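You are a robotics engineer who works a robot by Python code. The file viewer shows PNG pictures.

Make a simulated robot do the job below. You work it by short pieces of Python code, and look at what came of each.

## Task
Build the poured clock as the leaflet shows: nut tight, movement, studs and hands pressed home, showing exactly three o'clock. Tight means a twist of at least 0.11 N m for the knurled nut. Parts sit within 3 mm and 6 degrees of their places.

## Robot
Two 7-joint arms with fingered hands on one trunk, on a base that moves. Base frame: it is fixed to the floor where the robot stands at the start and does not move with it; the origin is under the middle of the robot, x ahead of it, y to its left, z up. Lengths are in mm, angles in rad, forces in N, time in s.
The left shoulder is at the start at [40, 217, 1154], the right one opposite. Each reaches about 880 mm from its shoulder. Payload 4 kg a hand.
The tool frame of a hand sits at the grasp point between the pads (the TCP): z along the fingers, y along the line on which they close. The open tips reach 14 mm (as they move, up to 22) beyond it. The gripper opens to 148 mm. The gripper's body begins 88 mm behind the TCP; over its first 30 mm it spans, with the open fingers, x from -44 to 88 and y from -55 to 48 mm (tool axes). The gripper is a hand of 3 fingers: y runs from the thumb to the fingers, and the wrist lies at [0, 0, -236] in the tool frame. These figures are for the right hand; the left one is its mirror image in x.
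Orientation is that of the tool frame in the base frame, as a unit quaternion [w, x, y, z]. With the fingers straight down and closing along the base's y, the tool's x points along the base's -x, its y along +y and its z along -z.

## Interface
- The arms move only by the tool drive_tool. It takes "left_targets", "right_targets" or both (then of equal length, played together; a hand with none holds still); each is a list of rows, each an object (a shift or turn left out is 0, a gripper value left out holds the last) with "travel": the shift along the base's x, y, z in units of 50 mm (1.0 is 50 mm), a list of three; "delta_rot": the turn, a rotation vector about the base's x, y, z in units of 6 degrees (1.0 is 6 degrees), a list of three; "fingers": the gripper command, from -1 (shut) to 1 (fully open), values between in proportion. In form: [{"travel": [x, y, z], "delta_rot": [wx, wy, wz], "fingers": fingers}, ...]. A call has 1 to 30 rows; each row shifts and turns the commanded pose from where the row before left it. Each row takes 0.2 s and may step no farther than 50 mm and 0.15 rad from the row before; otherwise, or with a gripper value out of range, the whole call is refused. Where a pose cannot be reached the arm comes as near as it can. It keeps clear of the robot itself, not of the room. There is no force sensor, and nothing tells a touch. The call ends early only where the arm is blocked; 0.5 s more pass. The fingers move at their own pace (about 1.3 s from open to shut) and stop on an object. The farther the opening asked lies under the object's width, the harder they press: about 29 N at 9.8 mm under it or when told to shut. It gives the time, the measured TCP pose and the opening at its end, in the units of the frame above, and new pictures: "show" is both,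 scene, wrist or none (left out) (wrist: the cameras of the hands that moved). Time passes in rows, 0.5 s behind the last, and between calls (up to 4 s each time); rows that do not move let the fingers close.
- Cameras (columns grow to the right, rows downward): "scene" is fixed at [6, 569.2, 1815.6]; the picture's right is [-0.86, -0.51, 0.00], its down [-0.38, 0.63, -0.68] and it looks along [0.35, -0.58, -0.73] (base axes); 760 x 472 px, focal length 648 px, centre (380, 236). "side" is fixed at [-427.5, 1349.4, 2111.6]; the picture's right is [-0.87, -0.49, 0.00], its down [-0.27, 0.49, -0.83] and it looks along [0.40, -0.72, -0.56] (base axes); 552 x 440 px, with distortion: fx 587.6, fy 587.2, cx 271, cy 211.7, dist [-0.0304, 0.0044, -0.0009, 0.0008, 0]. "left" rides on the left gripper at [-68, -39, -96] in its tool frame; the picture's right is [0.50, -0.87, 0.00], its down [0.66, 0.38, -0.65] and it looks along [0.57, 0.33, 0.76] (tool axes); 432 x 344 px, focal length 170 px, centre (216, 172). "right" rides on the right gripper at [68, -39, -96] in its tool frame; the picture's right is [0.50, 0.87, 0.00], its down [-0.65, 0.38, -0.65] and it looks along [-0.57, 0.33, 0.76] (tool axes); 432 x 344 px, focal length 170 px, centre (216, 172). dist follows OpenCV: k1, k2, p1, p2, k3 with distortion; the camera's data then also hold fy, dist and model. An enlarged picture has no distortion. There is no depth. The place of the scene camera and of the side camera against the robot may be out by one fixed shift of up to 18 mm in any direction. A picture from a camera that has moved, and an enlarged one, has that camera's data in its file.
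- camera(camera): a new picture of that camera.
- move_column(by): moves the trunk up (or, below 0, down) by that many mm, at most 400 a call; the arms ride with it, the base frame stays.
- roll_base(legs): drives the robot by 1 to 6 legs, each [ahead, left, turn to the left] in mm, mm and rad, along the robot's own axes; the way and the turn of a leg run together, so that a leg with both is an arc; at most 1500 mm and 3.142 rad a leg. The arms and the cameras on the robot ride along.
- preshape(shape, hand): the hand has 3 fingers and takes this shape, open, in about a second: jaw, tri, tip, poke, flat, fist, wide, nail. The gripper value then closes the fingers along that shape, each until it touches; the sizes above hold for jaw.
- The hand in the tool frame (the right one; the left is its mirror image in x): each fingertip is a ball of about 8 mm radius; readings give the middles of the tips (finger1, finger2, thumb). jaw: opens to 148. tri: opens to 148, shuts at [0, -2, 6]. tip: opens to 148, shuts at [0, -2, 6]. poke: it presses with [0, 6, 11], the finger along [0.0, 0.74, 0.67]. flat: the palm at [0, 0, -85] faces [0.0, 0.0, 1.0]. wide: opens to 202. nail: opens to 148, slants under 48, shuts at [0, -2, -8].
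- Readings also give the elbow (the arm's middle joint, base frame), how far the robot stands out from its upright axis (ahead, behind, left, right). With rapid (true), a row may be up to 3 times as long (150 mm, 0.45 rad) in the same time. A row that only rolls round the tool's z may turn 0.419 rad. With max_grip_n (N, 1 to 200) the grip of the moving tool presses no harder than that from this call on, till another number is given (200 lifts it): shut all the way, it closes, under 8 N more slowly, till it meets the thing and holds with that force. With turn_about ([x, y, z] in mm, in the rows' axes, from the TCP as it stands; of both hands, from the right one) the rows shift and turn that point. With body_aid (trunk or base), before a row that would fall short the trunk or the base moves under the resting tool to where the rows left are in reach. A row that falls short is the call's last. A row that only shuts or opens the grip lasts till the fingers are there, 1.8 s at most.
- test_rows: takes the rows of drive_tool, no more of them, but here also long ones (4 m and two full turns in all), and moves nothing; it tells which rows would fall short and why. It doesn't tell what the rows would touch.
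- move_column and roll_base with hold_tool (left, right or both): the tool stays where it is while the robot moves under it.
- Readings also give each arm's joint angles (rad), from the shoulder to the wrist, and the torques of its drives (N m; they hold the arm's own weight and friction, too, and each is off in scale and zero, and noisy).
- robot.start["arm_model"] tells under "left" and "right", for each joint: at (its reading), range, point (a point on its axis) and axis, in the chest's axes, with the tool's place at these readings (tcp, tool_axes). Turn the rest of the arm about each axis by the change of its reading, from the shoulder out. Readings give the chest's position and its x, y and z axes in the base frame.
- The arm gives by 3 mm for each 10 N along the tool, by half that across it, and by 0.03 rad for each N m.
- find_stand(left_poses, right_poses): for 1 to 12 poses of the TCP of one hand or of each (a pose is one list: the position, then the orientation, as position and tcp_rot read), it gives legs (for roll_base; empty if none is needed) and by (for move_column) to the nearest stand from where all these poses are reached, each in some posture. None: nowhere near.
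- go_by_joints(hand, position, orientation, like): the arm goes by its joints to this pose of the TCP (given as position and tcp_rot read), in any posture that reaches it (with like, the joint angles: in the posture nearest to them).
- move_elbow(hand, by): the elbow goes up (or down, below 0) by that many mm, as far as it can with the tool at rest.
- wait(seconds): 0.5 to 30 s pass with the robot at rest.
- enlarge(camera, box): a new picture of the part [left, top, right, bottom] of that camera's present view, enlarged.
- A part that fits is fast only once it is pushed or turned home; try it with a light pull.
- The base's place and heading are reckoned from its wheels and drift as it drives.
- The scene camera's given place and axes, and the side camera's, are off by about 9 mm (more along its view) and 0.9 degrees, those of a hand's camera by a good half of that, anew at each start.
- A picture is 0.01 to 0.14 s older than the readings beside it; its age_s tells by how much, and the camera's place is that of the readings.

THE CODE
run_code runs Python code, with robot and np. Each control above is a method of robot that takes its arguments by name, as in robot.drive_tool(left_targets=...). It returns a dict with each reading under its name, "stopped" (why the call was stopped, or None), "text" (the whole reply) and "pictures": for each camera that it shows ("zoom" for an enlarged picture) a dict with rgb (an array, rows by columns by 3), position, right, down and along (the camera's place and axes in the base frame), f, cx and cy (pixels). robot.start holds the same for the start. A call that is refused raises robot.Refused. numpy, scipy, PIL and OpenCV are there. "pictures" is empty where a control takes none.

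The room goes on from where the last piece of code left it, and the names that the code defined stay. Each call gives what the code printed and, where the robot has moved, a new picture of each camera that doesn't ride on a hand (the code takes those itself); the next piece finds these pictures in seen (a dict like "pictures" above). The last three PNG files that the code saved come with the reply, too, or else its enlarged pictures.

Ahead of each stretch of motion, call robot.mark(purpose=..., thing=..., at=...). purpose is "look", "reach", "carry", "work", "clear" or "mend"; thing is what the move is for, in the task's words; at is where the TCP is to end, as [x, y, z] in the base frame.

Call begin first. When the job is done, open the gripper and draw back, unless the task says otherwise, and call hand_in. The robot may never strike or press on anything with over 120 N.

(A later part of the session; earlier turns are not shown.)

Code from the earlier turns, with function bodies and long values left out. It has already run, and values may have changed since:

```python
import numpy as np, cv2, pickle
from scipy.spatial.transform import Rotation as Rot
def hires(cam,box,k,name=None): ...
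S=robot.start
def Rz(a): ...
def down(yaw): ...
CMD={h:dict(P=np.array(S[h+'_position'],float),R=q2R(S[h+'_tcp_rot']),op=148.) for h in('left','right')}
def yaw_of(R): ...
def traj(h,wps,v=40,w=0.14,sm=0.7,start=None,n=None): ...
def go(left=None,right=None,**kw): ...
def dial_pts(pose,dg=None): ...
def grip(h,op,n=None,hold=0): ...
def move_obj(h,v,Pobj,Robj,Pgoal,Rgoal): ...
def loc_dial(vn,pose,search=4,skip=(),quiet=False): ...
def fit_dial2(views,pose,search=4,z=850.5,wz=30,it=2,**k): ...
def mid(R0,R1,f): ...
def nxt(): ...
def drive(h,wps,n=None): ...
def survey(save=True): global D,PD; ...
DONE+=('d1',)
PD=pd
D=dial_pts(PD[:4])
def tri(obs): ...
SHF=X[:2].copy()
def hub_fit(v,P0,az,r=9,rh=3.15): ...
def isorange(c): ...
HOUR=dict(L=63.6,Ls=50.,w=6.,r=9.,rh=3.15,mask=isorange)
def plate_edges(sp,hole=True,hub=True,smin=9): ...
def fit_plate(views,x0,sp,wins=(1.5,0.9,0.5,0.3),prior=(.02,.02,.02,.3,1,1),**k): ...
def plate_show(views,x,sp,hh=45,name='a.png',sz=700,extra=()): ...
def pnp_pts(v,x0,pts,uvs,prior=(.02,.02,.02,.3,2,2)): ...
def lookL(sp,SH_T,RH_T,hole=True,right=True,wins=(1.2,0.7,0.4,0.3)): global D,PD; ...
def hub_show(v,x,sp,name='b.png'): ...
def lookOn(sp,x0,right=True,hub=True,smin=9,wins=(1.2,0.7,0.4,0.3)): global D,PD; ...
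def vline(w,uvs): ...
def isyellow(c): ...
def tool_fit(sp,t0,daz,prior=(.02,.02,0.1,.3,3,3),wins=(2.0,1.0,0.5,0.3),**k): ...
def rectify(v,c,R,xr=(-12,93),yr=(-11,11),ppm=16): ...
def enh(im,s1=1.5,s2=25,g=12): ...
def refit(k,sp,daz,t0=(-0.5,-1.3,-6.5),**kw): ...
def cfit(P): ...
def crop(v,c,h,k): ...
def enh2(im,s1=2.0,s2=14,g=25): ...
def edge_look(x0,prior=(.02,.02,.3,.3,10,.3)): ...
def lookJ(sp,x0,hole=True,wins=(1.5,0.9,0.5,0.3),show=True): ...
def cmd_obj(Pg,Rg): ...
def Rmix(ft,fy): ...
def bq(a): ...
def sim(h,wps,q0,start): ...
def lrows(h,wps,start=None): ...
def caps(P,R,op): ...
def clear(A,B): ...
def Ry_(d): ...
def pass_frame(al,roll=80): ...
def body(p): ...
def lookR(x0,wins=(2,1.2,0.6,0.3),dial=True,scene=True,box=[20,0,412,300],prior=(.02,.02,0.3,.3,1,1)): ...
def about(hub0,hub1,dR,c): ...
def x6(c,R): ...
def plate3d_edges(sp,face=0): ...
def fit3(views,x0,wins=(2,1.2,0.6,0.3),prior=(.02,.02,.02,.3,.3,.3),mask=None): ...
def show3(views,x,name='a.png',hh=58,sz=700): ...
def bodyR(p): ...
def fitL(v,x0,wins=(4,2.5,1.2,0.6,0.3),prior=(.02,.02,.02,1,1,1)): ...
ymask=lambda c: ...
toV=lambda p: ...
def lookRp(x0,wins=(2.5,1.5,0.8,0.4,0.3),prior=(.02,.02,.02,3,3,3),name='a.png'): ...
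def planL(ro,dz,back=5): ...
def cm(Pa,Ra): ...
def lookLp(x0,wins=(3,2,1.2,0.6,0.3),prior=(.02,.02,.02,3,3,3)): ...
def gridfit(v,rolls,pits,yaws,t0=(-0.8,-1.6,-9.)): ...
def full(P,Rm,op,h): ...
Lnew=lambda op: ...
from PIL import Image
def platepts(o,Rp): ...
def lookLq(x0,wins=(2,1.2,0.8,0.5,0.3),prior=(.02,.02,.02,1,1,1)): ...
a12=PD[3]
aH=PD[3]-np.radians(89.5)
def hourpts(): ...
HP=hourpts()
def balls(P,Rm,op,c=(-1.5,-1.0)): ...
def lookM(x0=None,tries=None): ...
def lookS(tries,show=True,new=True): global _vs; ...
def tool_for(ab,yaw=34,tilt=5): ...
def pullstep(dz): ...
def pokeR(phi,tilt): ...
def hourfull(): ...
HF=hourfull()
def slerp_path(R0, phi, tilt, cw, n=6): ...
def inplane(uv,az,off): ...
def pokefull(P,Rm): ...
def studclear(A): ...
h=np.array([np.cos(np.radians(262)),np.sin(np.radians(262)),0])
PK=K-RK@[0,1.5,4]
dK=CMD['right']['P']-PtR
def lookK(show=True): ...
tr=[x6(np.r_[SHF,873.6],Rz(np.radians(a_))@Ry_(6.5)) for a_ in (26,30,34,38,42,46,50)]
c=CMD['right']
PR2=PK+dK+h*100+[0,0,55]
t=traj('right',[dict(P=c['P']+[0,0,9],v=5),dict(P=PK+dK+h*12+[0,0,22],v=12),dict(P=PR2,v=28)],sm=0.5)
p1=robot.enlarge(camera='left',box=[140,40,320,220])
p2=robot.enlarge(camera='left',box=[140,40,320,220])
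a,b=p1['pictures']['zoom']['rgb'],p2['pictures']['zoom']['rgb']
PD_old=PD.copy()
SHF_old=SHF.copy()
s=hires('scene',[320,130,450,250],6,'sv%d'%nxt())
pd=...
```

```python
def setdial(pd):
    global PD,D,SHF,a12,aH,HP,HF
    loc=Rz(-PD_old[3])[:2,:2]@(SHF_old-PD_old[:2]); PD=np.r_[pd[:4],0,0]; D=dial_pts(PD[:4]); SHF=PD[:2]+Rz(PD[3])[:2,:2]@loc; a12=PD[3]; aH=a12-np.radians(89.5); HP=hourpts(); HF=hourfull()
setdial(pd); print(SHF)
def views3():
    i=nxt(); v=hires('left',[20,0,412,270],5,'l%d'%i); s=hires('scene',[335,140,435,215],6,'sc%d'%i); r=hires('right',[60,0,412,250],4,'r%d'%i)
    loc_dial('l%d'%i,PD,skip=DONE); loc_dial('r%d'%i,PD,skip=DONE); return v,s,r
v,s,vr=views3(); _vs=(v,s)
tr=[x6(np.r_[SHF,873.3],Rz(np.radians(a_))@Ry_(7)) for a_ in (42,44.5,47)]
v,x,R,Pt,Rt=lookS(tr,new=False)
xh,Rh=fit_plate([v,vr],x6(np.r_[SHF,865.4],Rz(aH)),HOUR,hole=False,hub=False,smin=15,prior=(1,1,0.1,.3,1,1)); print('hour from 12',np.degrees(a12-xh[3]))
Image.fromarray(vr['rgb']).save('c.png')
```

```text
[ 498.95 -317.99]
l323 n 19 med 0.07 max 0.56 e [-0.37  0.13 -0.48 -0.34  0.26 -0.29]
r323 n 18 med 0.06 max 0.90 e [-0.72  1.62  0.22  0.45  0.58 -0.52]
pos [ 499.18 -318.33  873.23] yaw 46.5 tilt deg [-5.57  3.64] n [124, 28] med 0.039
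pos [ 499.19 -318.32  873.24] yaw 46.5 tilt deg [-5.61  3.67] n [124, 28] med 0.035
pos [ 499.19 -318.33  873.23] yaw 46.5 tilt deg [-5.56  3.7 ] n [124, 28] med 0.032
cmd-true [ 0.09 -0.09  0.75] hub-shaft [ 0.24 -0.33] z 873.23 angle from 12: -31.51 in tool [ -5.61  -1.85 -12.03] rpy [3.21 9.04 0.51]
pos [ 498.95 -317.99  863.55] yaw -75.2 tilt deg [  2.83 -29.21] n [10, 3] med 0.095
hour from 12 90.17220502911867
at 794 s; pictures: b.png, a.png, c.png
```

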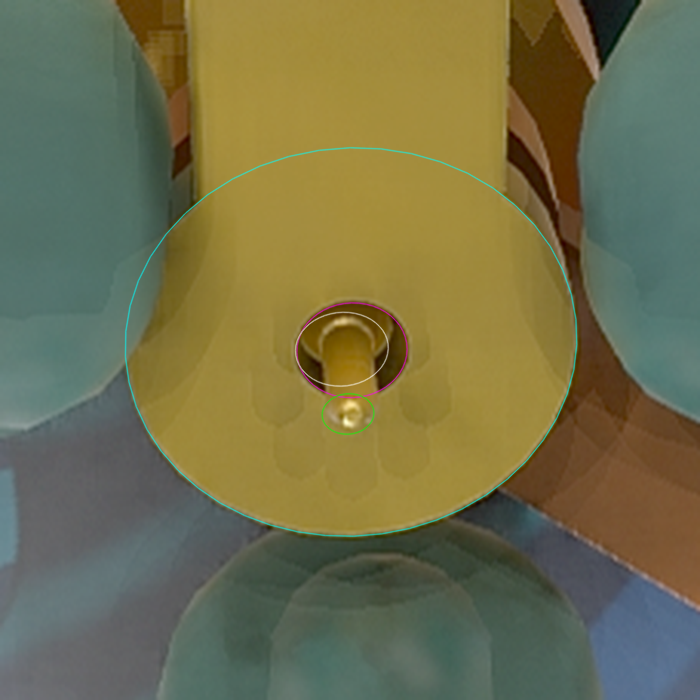

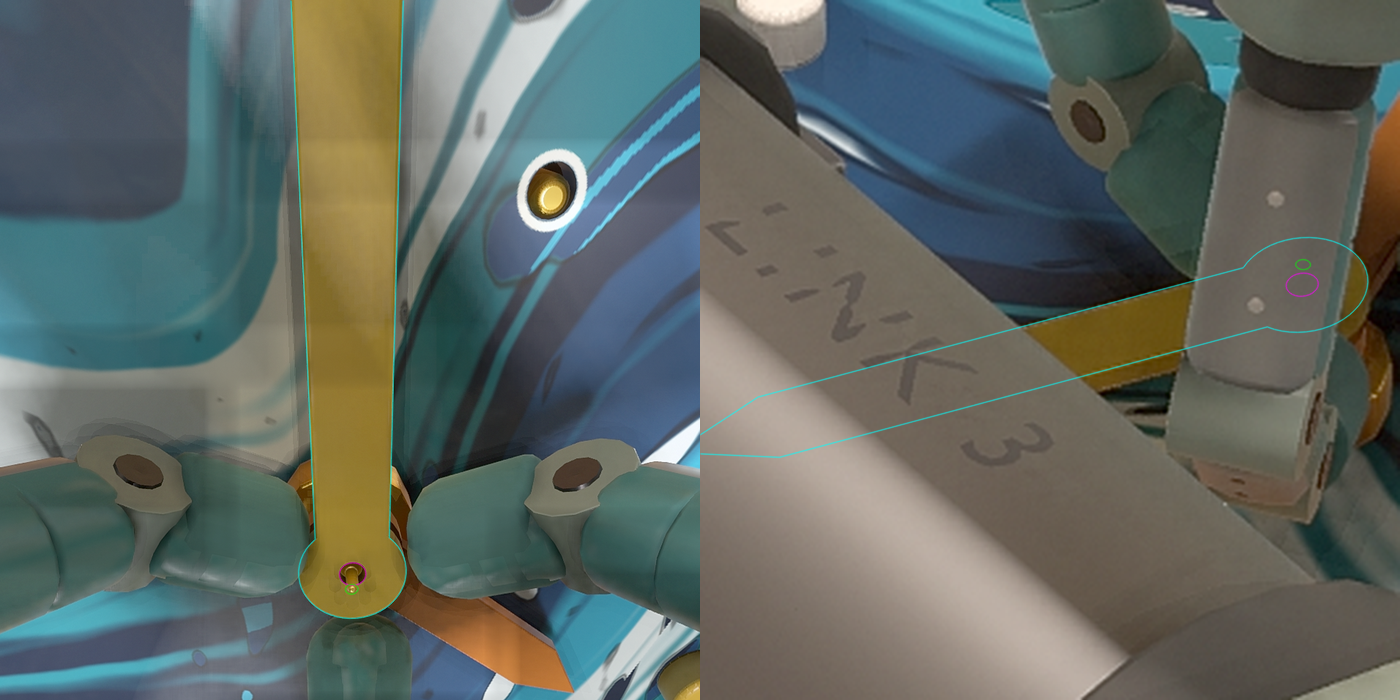

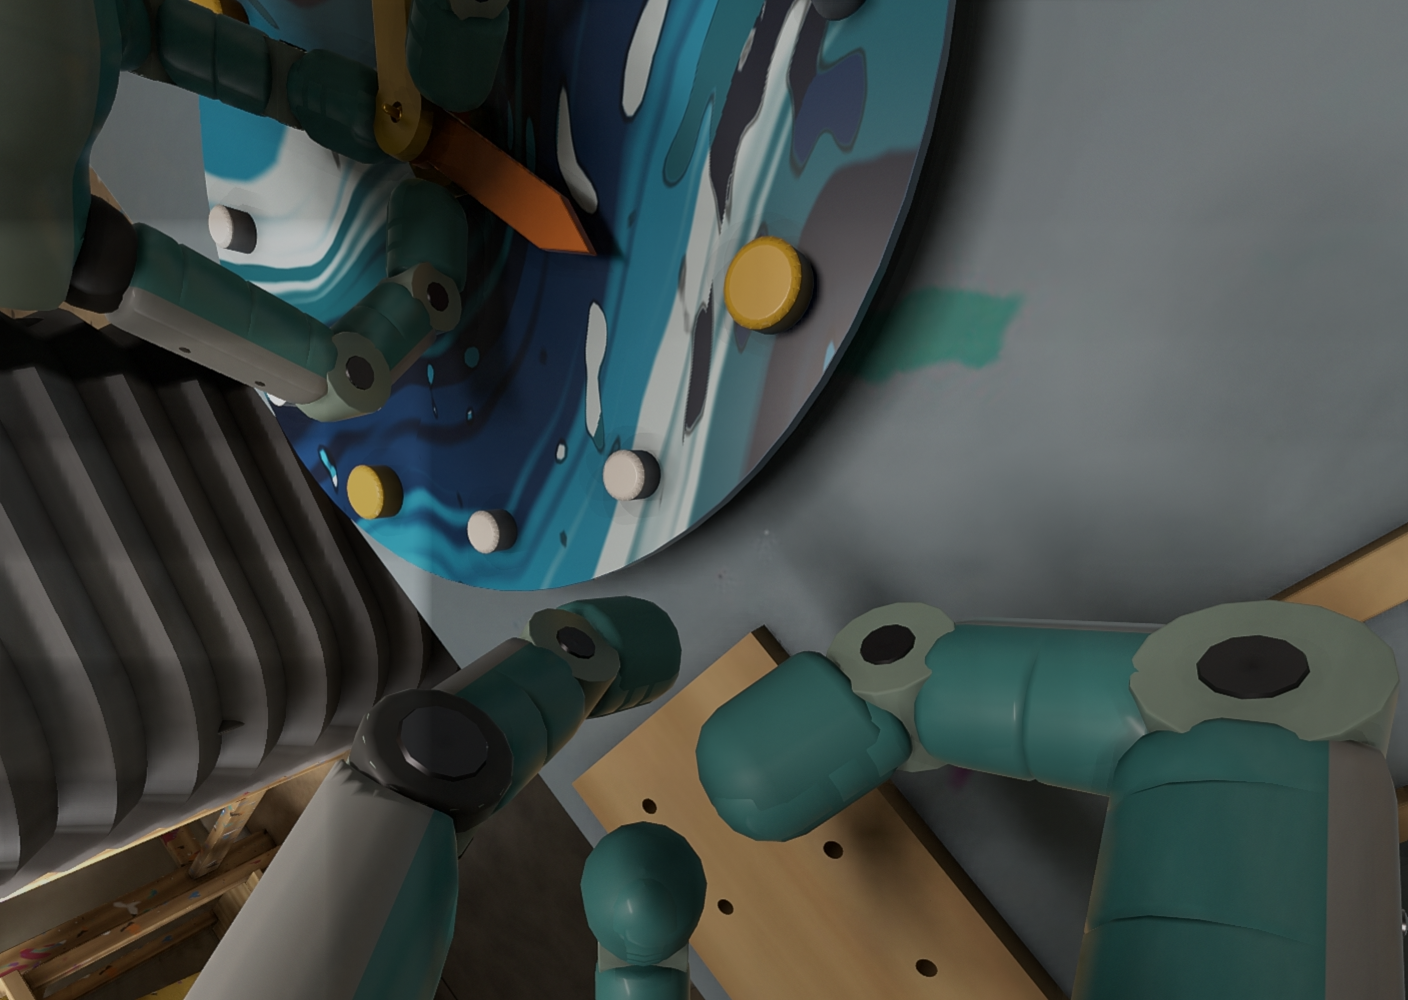

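```python
c=CMD['left']; dRl=c['R']@Rt.T; dL_=np.array([0.3,-0.5,0.0]); print(np.degrees(Rot.from_matrix(dRl).as_rotvec()),yaw_of(Rt))
hub=np.r_[SHF,873.25]; HTn=np.array([-1.4,-0.8,-9.6])
def at_hub(Rm,ht,hub): return dict(P=hub-Rm@ht+dL_,R=dRl@Rm)
ws=[dict(at_hub(mid(Rt,down(75),0.6),HTn+[0,0,-0.8],hub),op=21.5)]
for ya in (72,66,59,52.5,47,42.5,39,37,36.3):
    ws.append(dict(at_hub(down(ya),HTn,hub),op=21.5))
print([round(clear(balls(w['P']-dL_,dRl.T@w['R'],21.5),HP),1) for w in ws],[np.round(w['P']-c['P'],1) for w in ws[:2]])
robot.mark(purpose='mend',thing='minute hand',at=ws[-1]['P'].tolist())
go(left=ws)
tr=[x6(np.r_[SHF,873.3],Rz(np.radians(a_))@Ry_(7)) for a_ in (6,9,12,15,18,21,24)]
v,x,R,Pt,Rt=lookS(tr); print(S['left_opening'])
```

```text
[ 0.   -0.02  0.13] 76.47174368806695
[np.float64(4.4), np.float64(5.1), np.float64(4.5), np.float64(3.4), np.float64(2.5), np.float64(1.8), np.float64(1.4), np.float64(1.1), np.float64(1.0), np.float64(1.0)] [array([1.3, 4. , 1. ]), array([0.9, 4.1, 1.8])]
l324 n 17 med 0.06 max 0.55 e [ 0.12  1.48 -0.08  0.28 -0.88 -0.38]
pos [ 499.07 -318.17  873.36] yaw 6.2 tilt deg [-2.78  6.64] n [66, 62] med 0.048
pos [ 499.07 -318.16  873.38] yaw 9.1 tilt deg [-2.67  6.36] n [70, 60] med 0.039
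pos [ 499.06 -318.17  873.37] yaw 12.2 tilt deg [-2.49  6.39] n [68, 60] med 0.040
pos [ 499.06 -318.17  873.32] yaw 14.9 tilt deg [-3.38  7.48] n [68, 64] med 0.059
pos [ 499.07 -318.16  873.38] yaw 18.6 tilt deg [-2.6   6.42] n [67, 62] med 0.046
pos [ 499.07 -318.19  873.4 ] yaw 24.1 tilt deg [-1.91  5.57] n [108, 60] med 0.056
pos [ 499.07 -318.18  873.34] yaw 24.7 tilt deg [-2.25  6.58] n [106, 67] med 0.041
cmd-true [ 0.24 -2.31 -0.26] hub-shaft [ 0.12 -0.19] z 873.34 angle from 12: -9.73 in tool [-0.25 -2.44 -9.43] rpy [ 0.7   6.86 18.2 ]
21.3
at 797 s; pictures: scene, side, b.png, a.png
```

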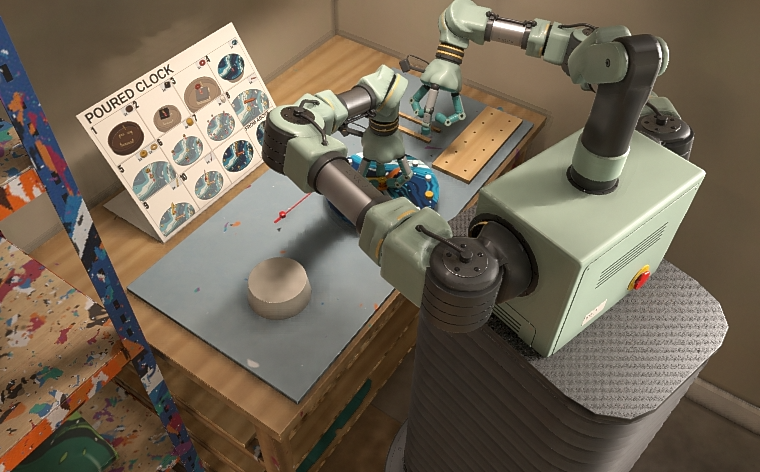

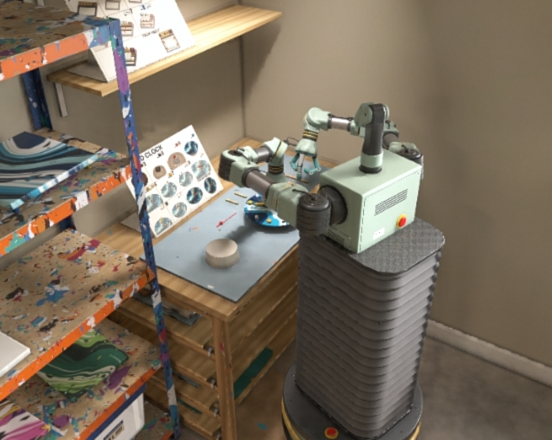

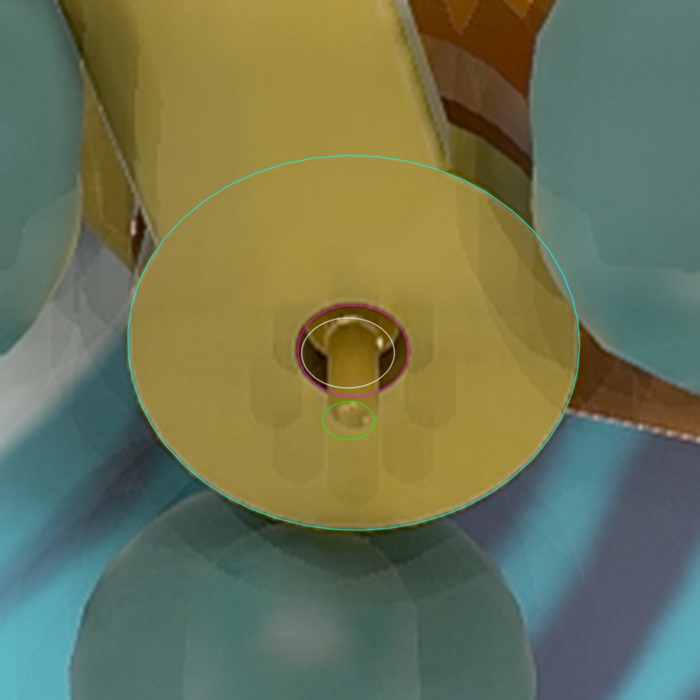

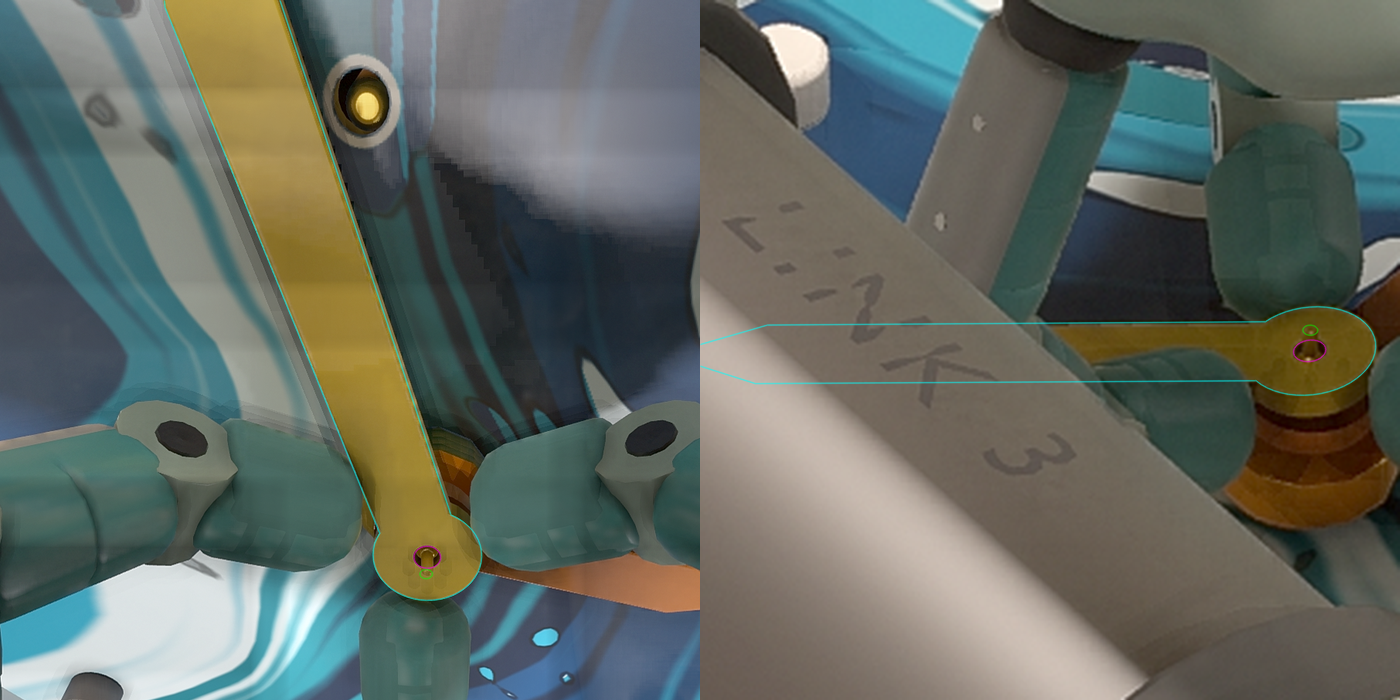

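```python
c=CMD['left']; e=Rt@(Rt.T@(x[:3]-Pt)-HTn); print(e)
go(left=[dict(P=c['P']+e*u,R=Rz(np.radians(-2*u))@c['R'],op=21.5) for u in (0.4,0.75,1.0)])
tr=[x6(np.r_[SHF,873.3],Rz(np.radians(a_))@Ry_(7)) for a_ in (12,14.5,17,19.5,22)]
v,x,R,Pt,Rt=lookS(tr); print(S['left_opening'])
```

```text
[ 0.05 -2.01 -0.17]
l325 n 16 med 0.14 max 0.56 e [-0.17  0.17  0.16  1.71 -0.03 -1.3 ]
pos [ 499.05 -318.1   873.39] yaw 11.8 tilt deg [-1.91  6.71] n [69, 63] med 0.054
pos [ 499.06 -318.11  873.36] yaw 17.0 tilt deg [-2.14  7.17] n [105, 77] med 0.057
pos [ 499.05 -318.11  873.37] yaw 17.0 tilt deg [-1.24  6.65] n [110, 74] med 0.048
pos [ 499.07 -318.11  873.37] yaw 17.2 tilt deg [-2.1   6.92] n [119, 76] med 0.050
pos [ 499.06 -318.1   873.39] yaw 18.9 tilt deg [-2.04  6.74] n [80, 67] med 0.048
cmd-true [-0.05 -2.25 -0.02] hub-shaft [ 0.13 -0.12] z 873.37 angle from 12: -2.30 in tool [-1.26 -0.45 -9.87] rpy [-0.11  7.09 12.66]
21.4
at 798 s; pictures: scene, side, b.png, a.png
```

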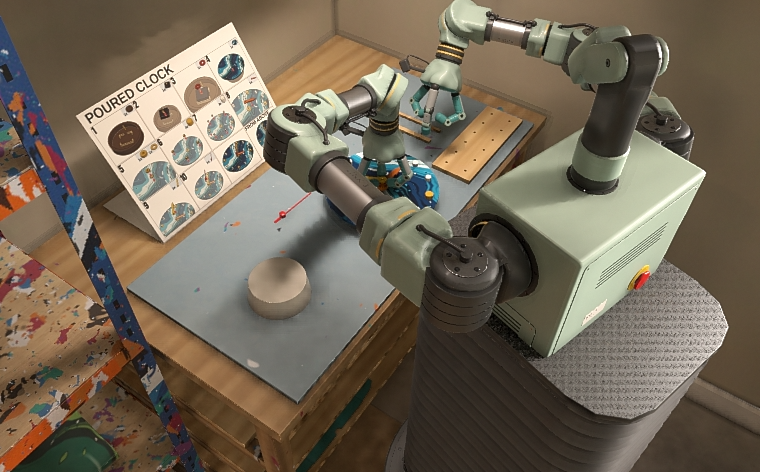

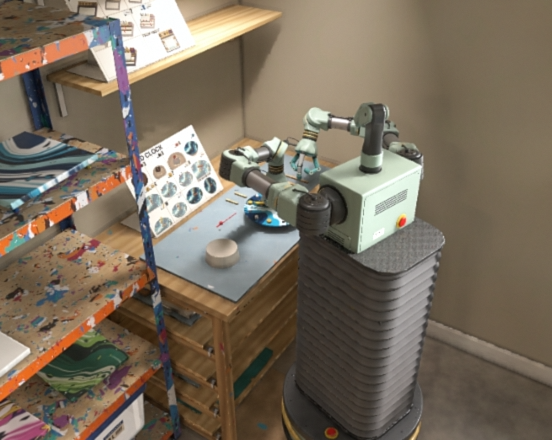

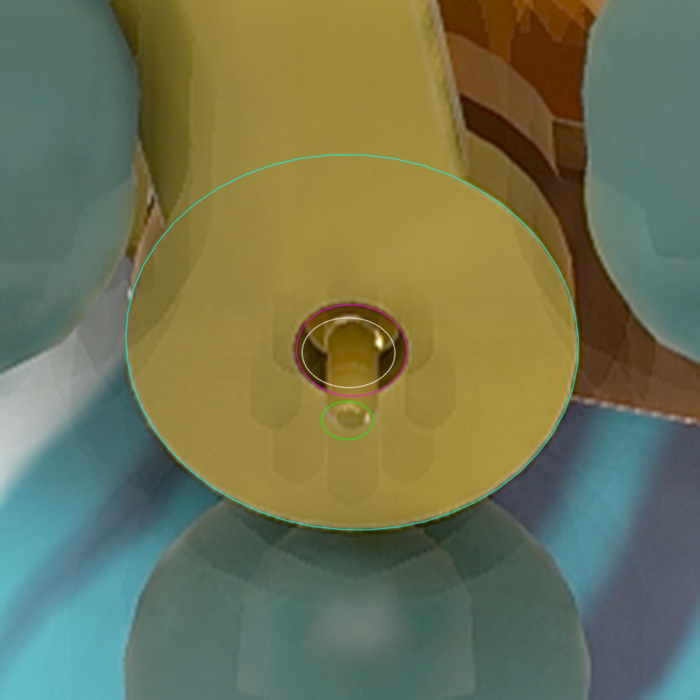

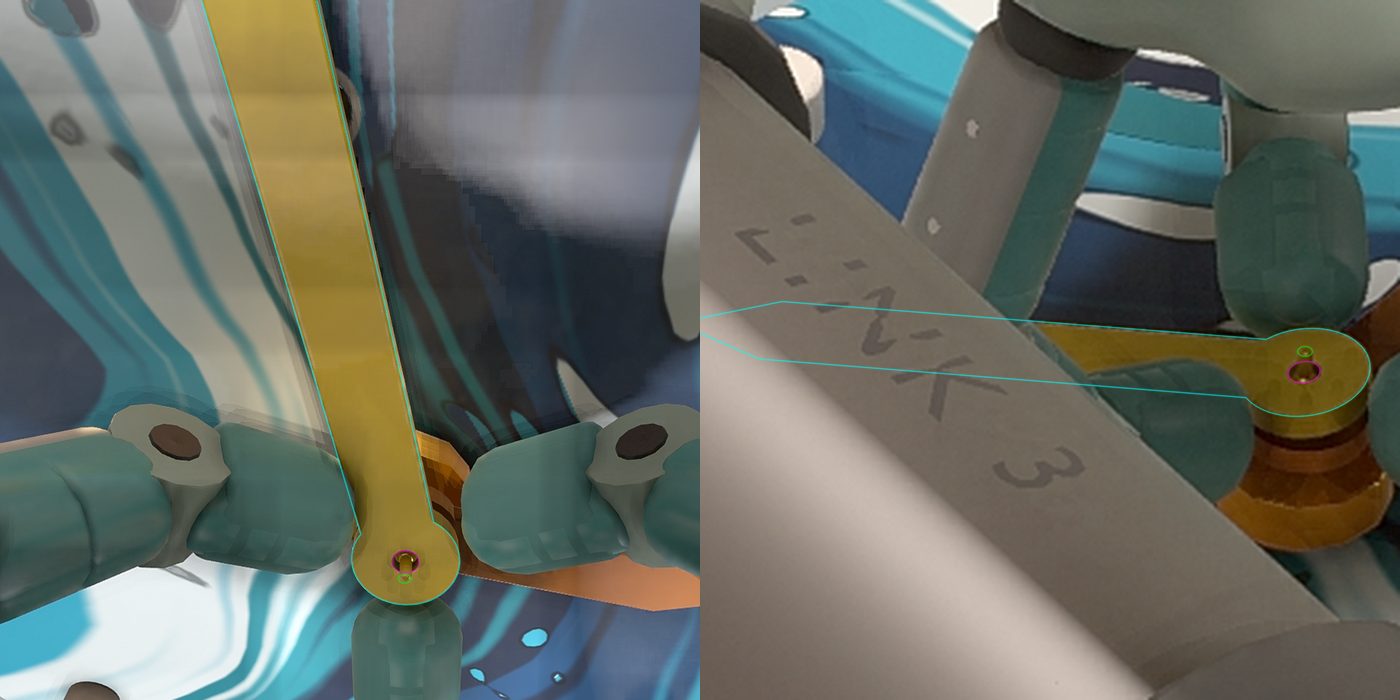

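```python
c=CMD['left']; dL_=c['P']-Pt; dRl=c['R']@Rt.T
Rg=R@tool_for(0.,yaw=34,tilt=5); HT=np.array([-1.5,-0.7,-10.8]); hub=x[:3].copy(); Pg=hub-Rg@HT
B=balls(Pg,Rg,14.5); print('h',((B[0]-hub)@R)[:,2],'z',B[0][:,2],clear(B,HP))
dL2=np.array([dL_[0],dL_[1]+0.6,dL_[2]-0.2])
ws=[dict(P=hub-mid(Rt,Rg,u)@(HTn+(HT-HTn)*u**2)+dL_+(dL2-dL_)*u,R=dRl@mid(Rt,Rg,u),op=21.5) for u in (0.2,0.5,0.8,1.0)]
go(left=ws)
tr=[x6(np.r_[SHF,873.3],Rz(np.radians(a_))@Ry_(7)) for a_ in (14.5,17,19.5,22)]
v,x,R,Pt,Rt=lookS(tr); print(S['left_opening'])
```

```text
h [-0.74 -0.74  1.26] z [874.53 871.78 873.52] 0.7152067006109135
l326 n 14 med 0.09 max 0.86 e [-0.4   0.03 -0.83 -1.23 -0.91  0.06]
pos [ 499.04 -318.    873.46] yaw 16.9 tilt deg [-2.38  6.61] n [120, 95] med 0.077
pos [ 499.04 -318.01  873.46] yaw 16.9 tilt deg [-2.28  6.61] n [120, 93] med 0.075
pos [ 499.   -318.03  873.38] yaw 16.9 tilt deg [-4.17  8.92] n [97, 67] med 0.088
pos [ 499.02 -318.02  873.44] yaw 22.2 tilt deg [-1.34  6.5 ] n [66, 56] med 0.051
cmd-true [ 0.96 -1.77 -0.49] hub-shaft [ 0.09 -0.01] z 873.46 angle from 12: -1.98 in tool [ -2.12  -1.5  -10.67] rpy [ 3.92  2.75 -4.11]
21.4
at 800 s; pictures: scene, side, b.png, a.png
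```

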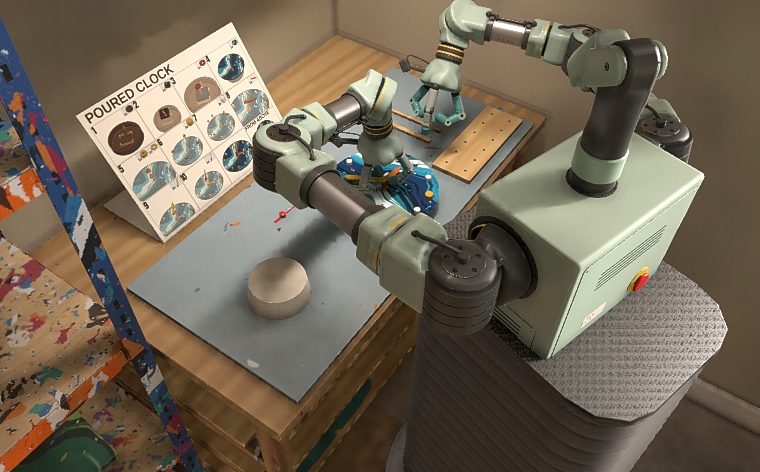

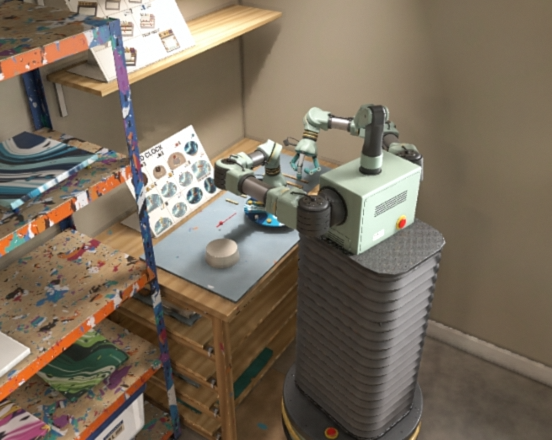

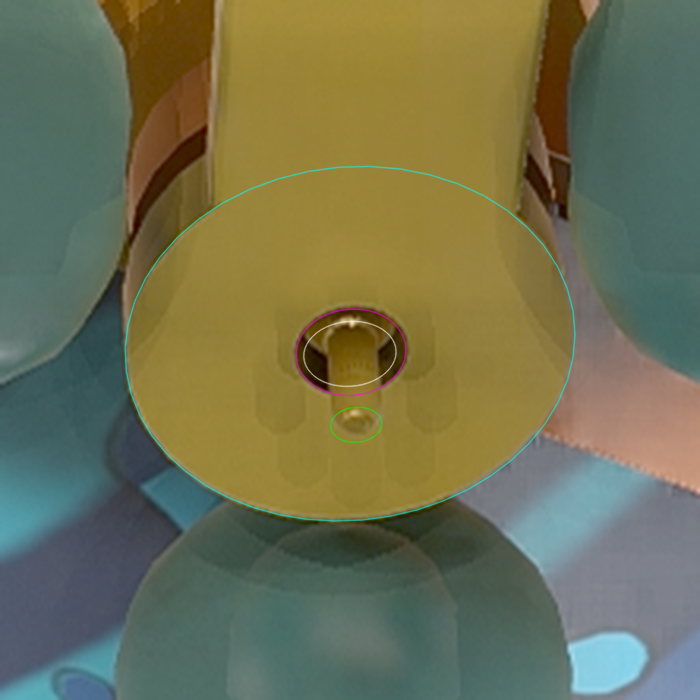

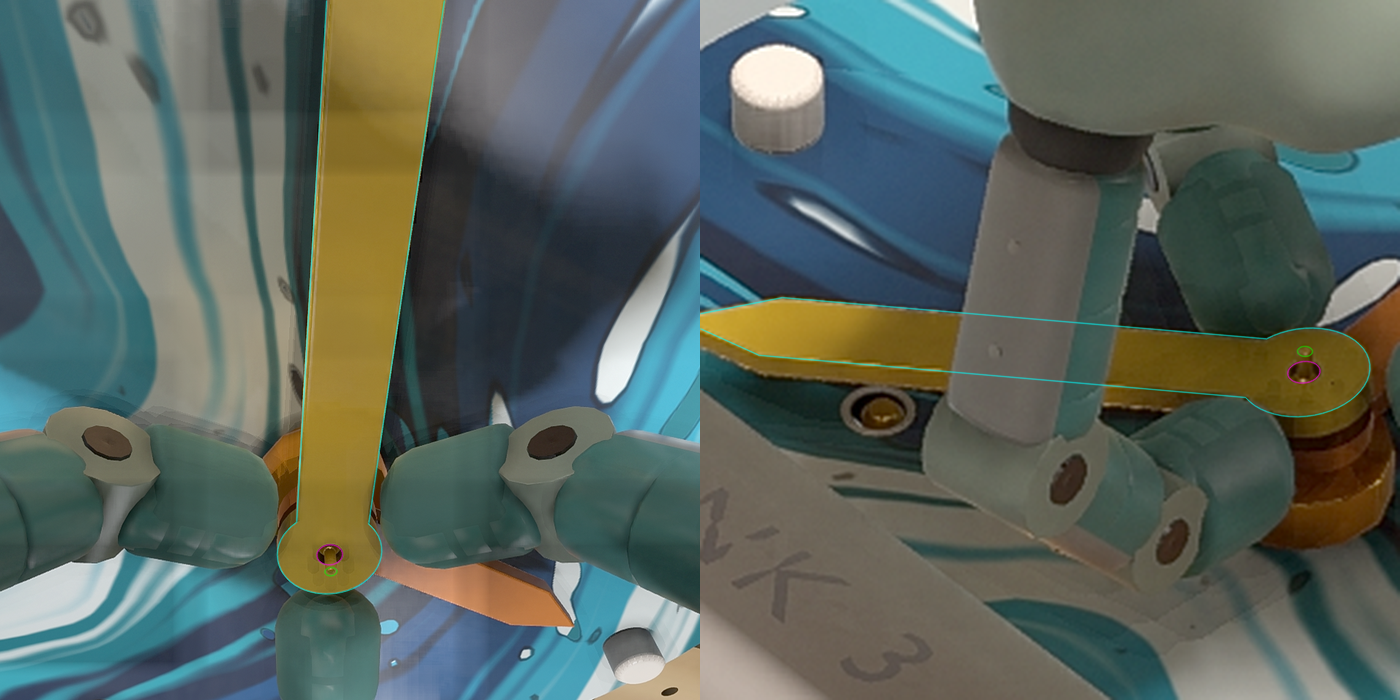

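```python
e=Rt@(Rt.T@(x[:3]-Pt)-np.array([-1.5,-0.85,-10.8])); print(e)
drive('left',[dict(P=CMD['left']['P']+e,R=CMD['left']['R'],op=21.5)],n=4)
grip('left',0,n=4,hold=1); print(S['left_opening'],S['left_fingertips'])
tr=[x6(np.r_[SHF,z_],Rz(np.radians(a_))@Ry_(p_)) for a_ in (10,12.5,15,17.5,20) for z_,p_ in((873.3,7),(872,0))]
v,x,R,Pt,Rt=lookS(tr)
```

```text
[ 0.89  0.06 -0.18]
15.5 [[-12.8, 6.8, -8.0], [13.2, 7.5, -8.7], [0.9, -16.1, -7.6]]
l327 n 15 med 0.07 max 1.03 e [-0.1  -0.69  0.2   0.01  0.83  0.7 ]
pos [ 499.34 -317.82  874.26] yaw 15.4 tilt deg [-3.37  7.62] n [96, 86] med 0.071
pos [ 499.31 -317.85  874.36] yaw 9.2 tilt deg [0.32 4.34] n [51, 42] med 0.095
pos [ 499.34 -317.81  874.26] yaw 15.4 tilt deg [-3.42  7.59] n [99, 86] med 0.079
pos [ 499.06 -317.85  874.28] yaw 15.8 tilt deg [-0.22 -2.04] n [62, 25] med 0.084
pos [ 499.33 -317.82  874.26] yaw 15.4 tilt deg [-3.37  7.6 ] n [98, 86] med 0.075
pos [ 499.34 -317.82  874.26] yaw 15.4 tilt deg [-3.32  7.62] n [97, 86] med 0.067
pos [ 499.34 -317.82  874.27] yaw 15.4 tilt deg [-3.47  7.58] n [103, 86] med 0.079
pos [ 499.29 -317.83  874.29] yaw 15.6 tilt deg [-0.6   6.14] n [106, 40] med 0.055
pos [ 499.29 -317.87  874.19] yaw 19.0 tilt deg [-1.33  8.05] n [56, 50] med 0.050
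pos [ 499.26 -317.89  874.28] yaw 19.0 tilt deg [0.83 5.06] n [51, 72] med 0.080
cmd-true [ 0.88 -2.28 -0.49] hub-shaft [0.39 0.17] z 874.26 angle from 12: -0.45 in tool [ -1.31  -1.24 -11.57] rpy [ 3.22  4.08 -5.51]
at 801 s; pictures: scene, side, b.png, a.png
```

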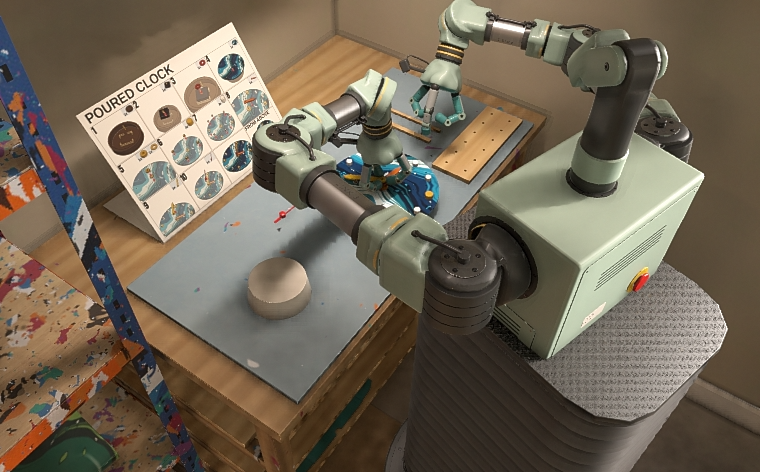

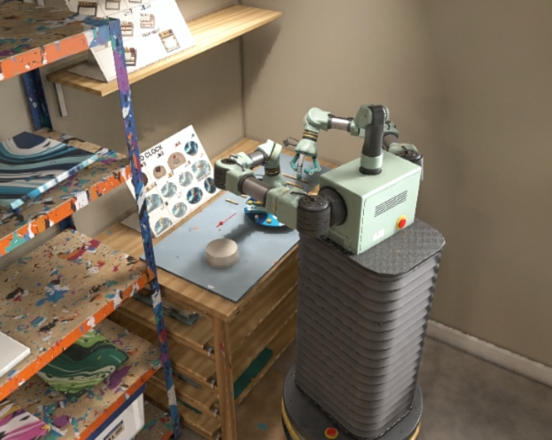

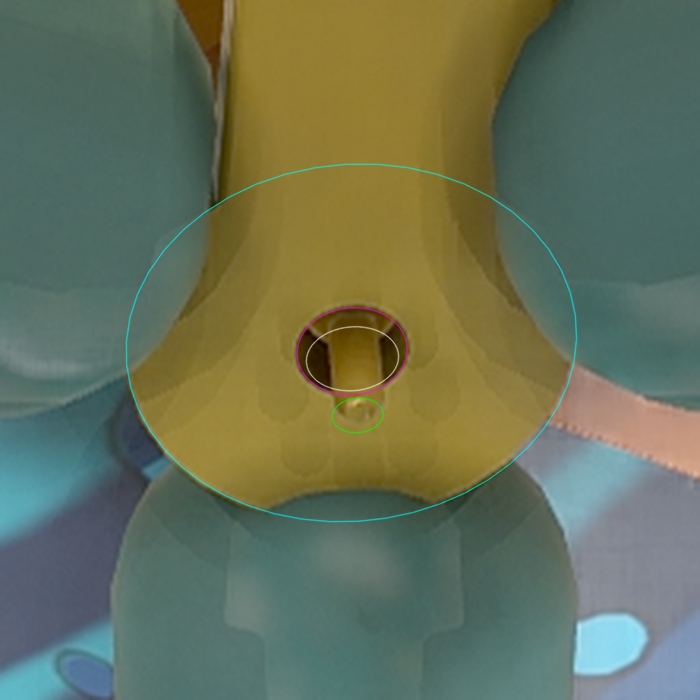

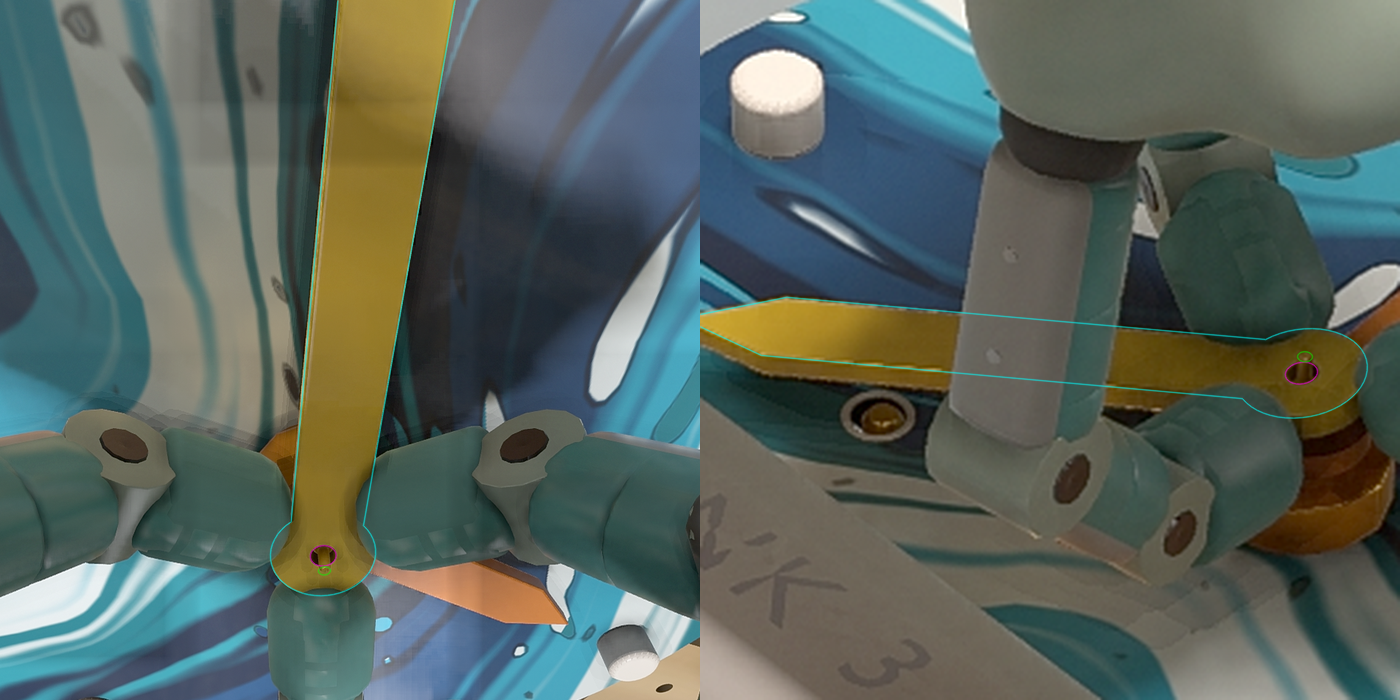

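```python
Pg=np.r_[SHF,874.1]
g=move_obj('left',v,x[:3],R,Pg,Rz(a12)); c=CMD['left']
loc=c['R'].T@(x[:3]-Pt)
ws=[]
for u in (0.25,0.6,0.85,1.0):
    Rm_=mid(c['R'],g['R'],u); hub=(c['P']+c['R']@loc)+u*((g['P']+g['R']@loc)-(c['P']+c['R']@loc))
    ws.append(dict(P=hub-Rm_@loc,R=Rm_,op=0))
robot.mark(purpose='work',thing='minute hand',at=(g['P']-[0,0,2]).tolist())
go(left=ws)
tr=[x6(np.r_[SHF,z_],Rz(a12+np.radians(a_))@Ry_(p_)) for a_ in (-2.5,0,2.5) for z_,p_ in((874,1),(872,0))]
v,x,R,Pt,Rt=lookS(tr); B=balls(Pt,Rt,15.5); print(B[0][:,2],clear(B,HP),S['left_opening'])
```

```text
l328 n 18 med 0.05 max 0.33 e [ 0.15 -0.67  0.59 -1.45  1.71  0.05]
pos [ 499.32 -317.96  873.77] yaw 14.1 tilt deg [1.97 3.99] n [100, 59] med 0.047
pos [ 499.32 -317.96  873.77] yaw 14.1 tilt deg [1.79 3.97] n [96, 59] med 0.051
pos [ 499.33 -317.95  873.79] yaw 14.2 tilt deg [1.32 3.88] n [87, 56] med 0.047
pos [ 499.32 -317.96  873.78] yaw 14.2 tilt deg [1.4  3.89] n [86, 56] med 0.047
pos [ 499.36 -317.95  873.85] yaw 15.2 tilt deg [1.5  3.09] n [65, 60] med 0.058
pos [ 499.35 -317.92  873.83] yaw 14.7 tilt deg [0.96 3.4 ] n [76, 56] med 0.057
cmd-true [ 0.55 -2.15 -0.36] hub-shaft [0.37 0.03] z 873.77 angle from 12: 0.82 in tool [ -1.38  -1.11 -11.38] rpy [ 6.09  7.14 -6.15]
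[872.15 872.69 874.39] 1.2232160900927624 15.5
at 802 s; pictures: scene, side, b.png, a.png
```

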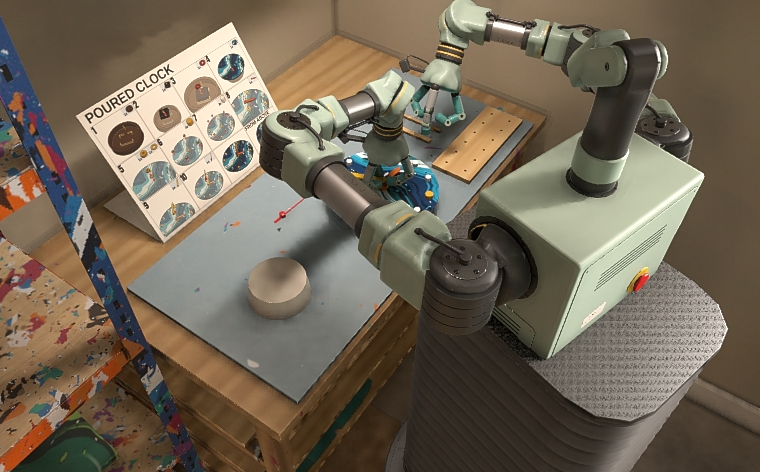

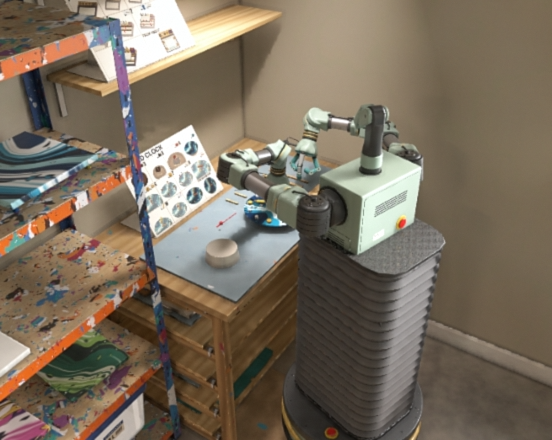

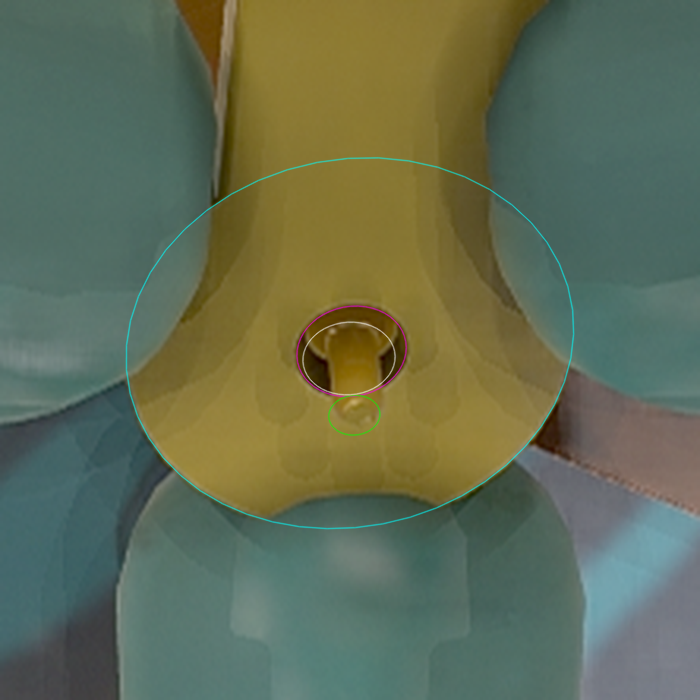

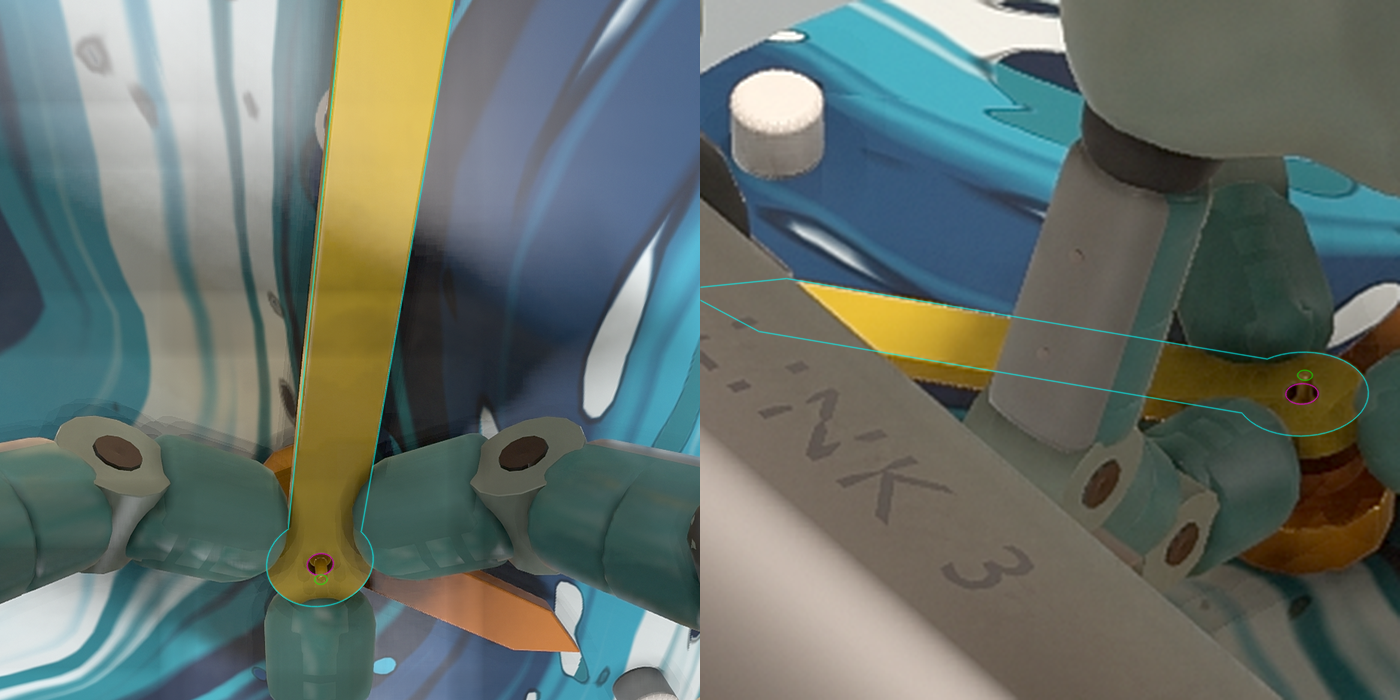

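```python
def nudge(Pg,Rgoal,us=(0.5,1.0)):
    g=move_obj('left',v,x[:3],R,Pg,Rgoal); c=CMD['left']; loc=c['R'].T@(x[:3]-Pt); ws=[]
    for u in us:
        Rm_=mid(c['R'],g['R'],u); hub=(c['P']+c['R']@loc)+u*((g['P']+g['R']@loc)-(c['P']+c['R']@loc))
        ws.append(dict(P=hub-Rm_@loc,R=Rm_,op=0))
    go(left=ws)
Rl=Rot.from_rotvec([x[4]*0.5,x[5]*0.4,0]).as_matrix()@Rz(a12)
nudge(np.r_[SHF+[-0.25,0],873.5],Rl)
tr=[x6(np.r_[SHF,z_],Rz(a12+np.radians(a_))@Ry_(p_)) for a_ in (-1.5,0,1.5) for z_,p_ in((873.5,2),(872,0))]
v,x,R,Pt,Rt=lookS(tr); B=balls(Pt,Rt,15.5); print(B[0][:,2],clear(B,HP),S['left_opening'])
```

```text
l329 n 17 med 0.05 max 0.38 e [ 0.43 -1.19  0.49 -0.35  0.49  0.59]
pos [ 498.92 -318.21  873.74] yaw 13.9 tilt deg [0.18 2.72] n [101, 66] med 0.050
pos [ 498.92 -318.21  873.74] yaw 13.9 tilt deg [0.1 2.7] n [100, 66] med 0.051
pos [ 498.92 -318.21  873.75] yaw 13.9 tilt deg [0.18 2.72] n [100, 65] med 0.050
pos [ 498.92 -318.21  873.74] yaw 13.9 tilt deg [0.11 2.7 ] n [100, 66] med 0.050
pos [ 498.93 -318.21  873.77] yaw 14.0 tilt deg [-0.08  2.53] n [81, 65] med 0.036
pos [ 498.92 -318.21  873.77] yaw 14.0 tilt deg [-0.06  2.54] n [81, 66] med 0.035
cmd-true [ 0.5  -1.83 -0.53] hub-shaft [-0.03 -0.22] z 873.74 angle from 12: 1.08 in tool [ -1.59  -1.2  -11.44] rpy [ 5.43  8.66 -6.93]
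[871.49 872.47 874.99] 1.2047124452880276 15.5
at 803 s; pictures: scene, side, b.png, a.png
```

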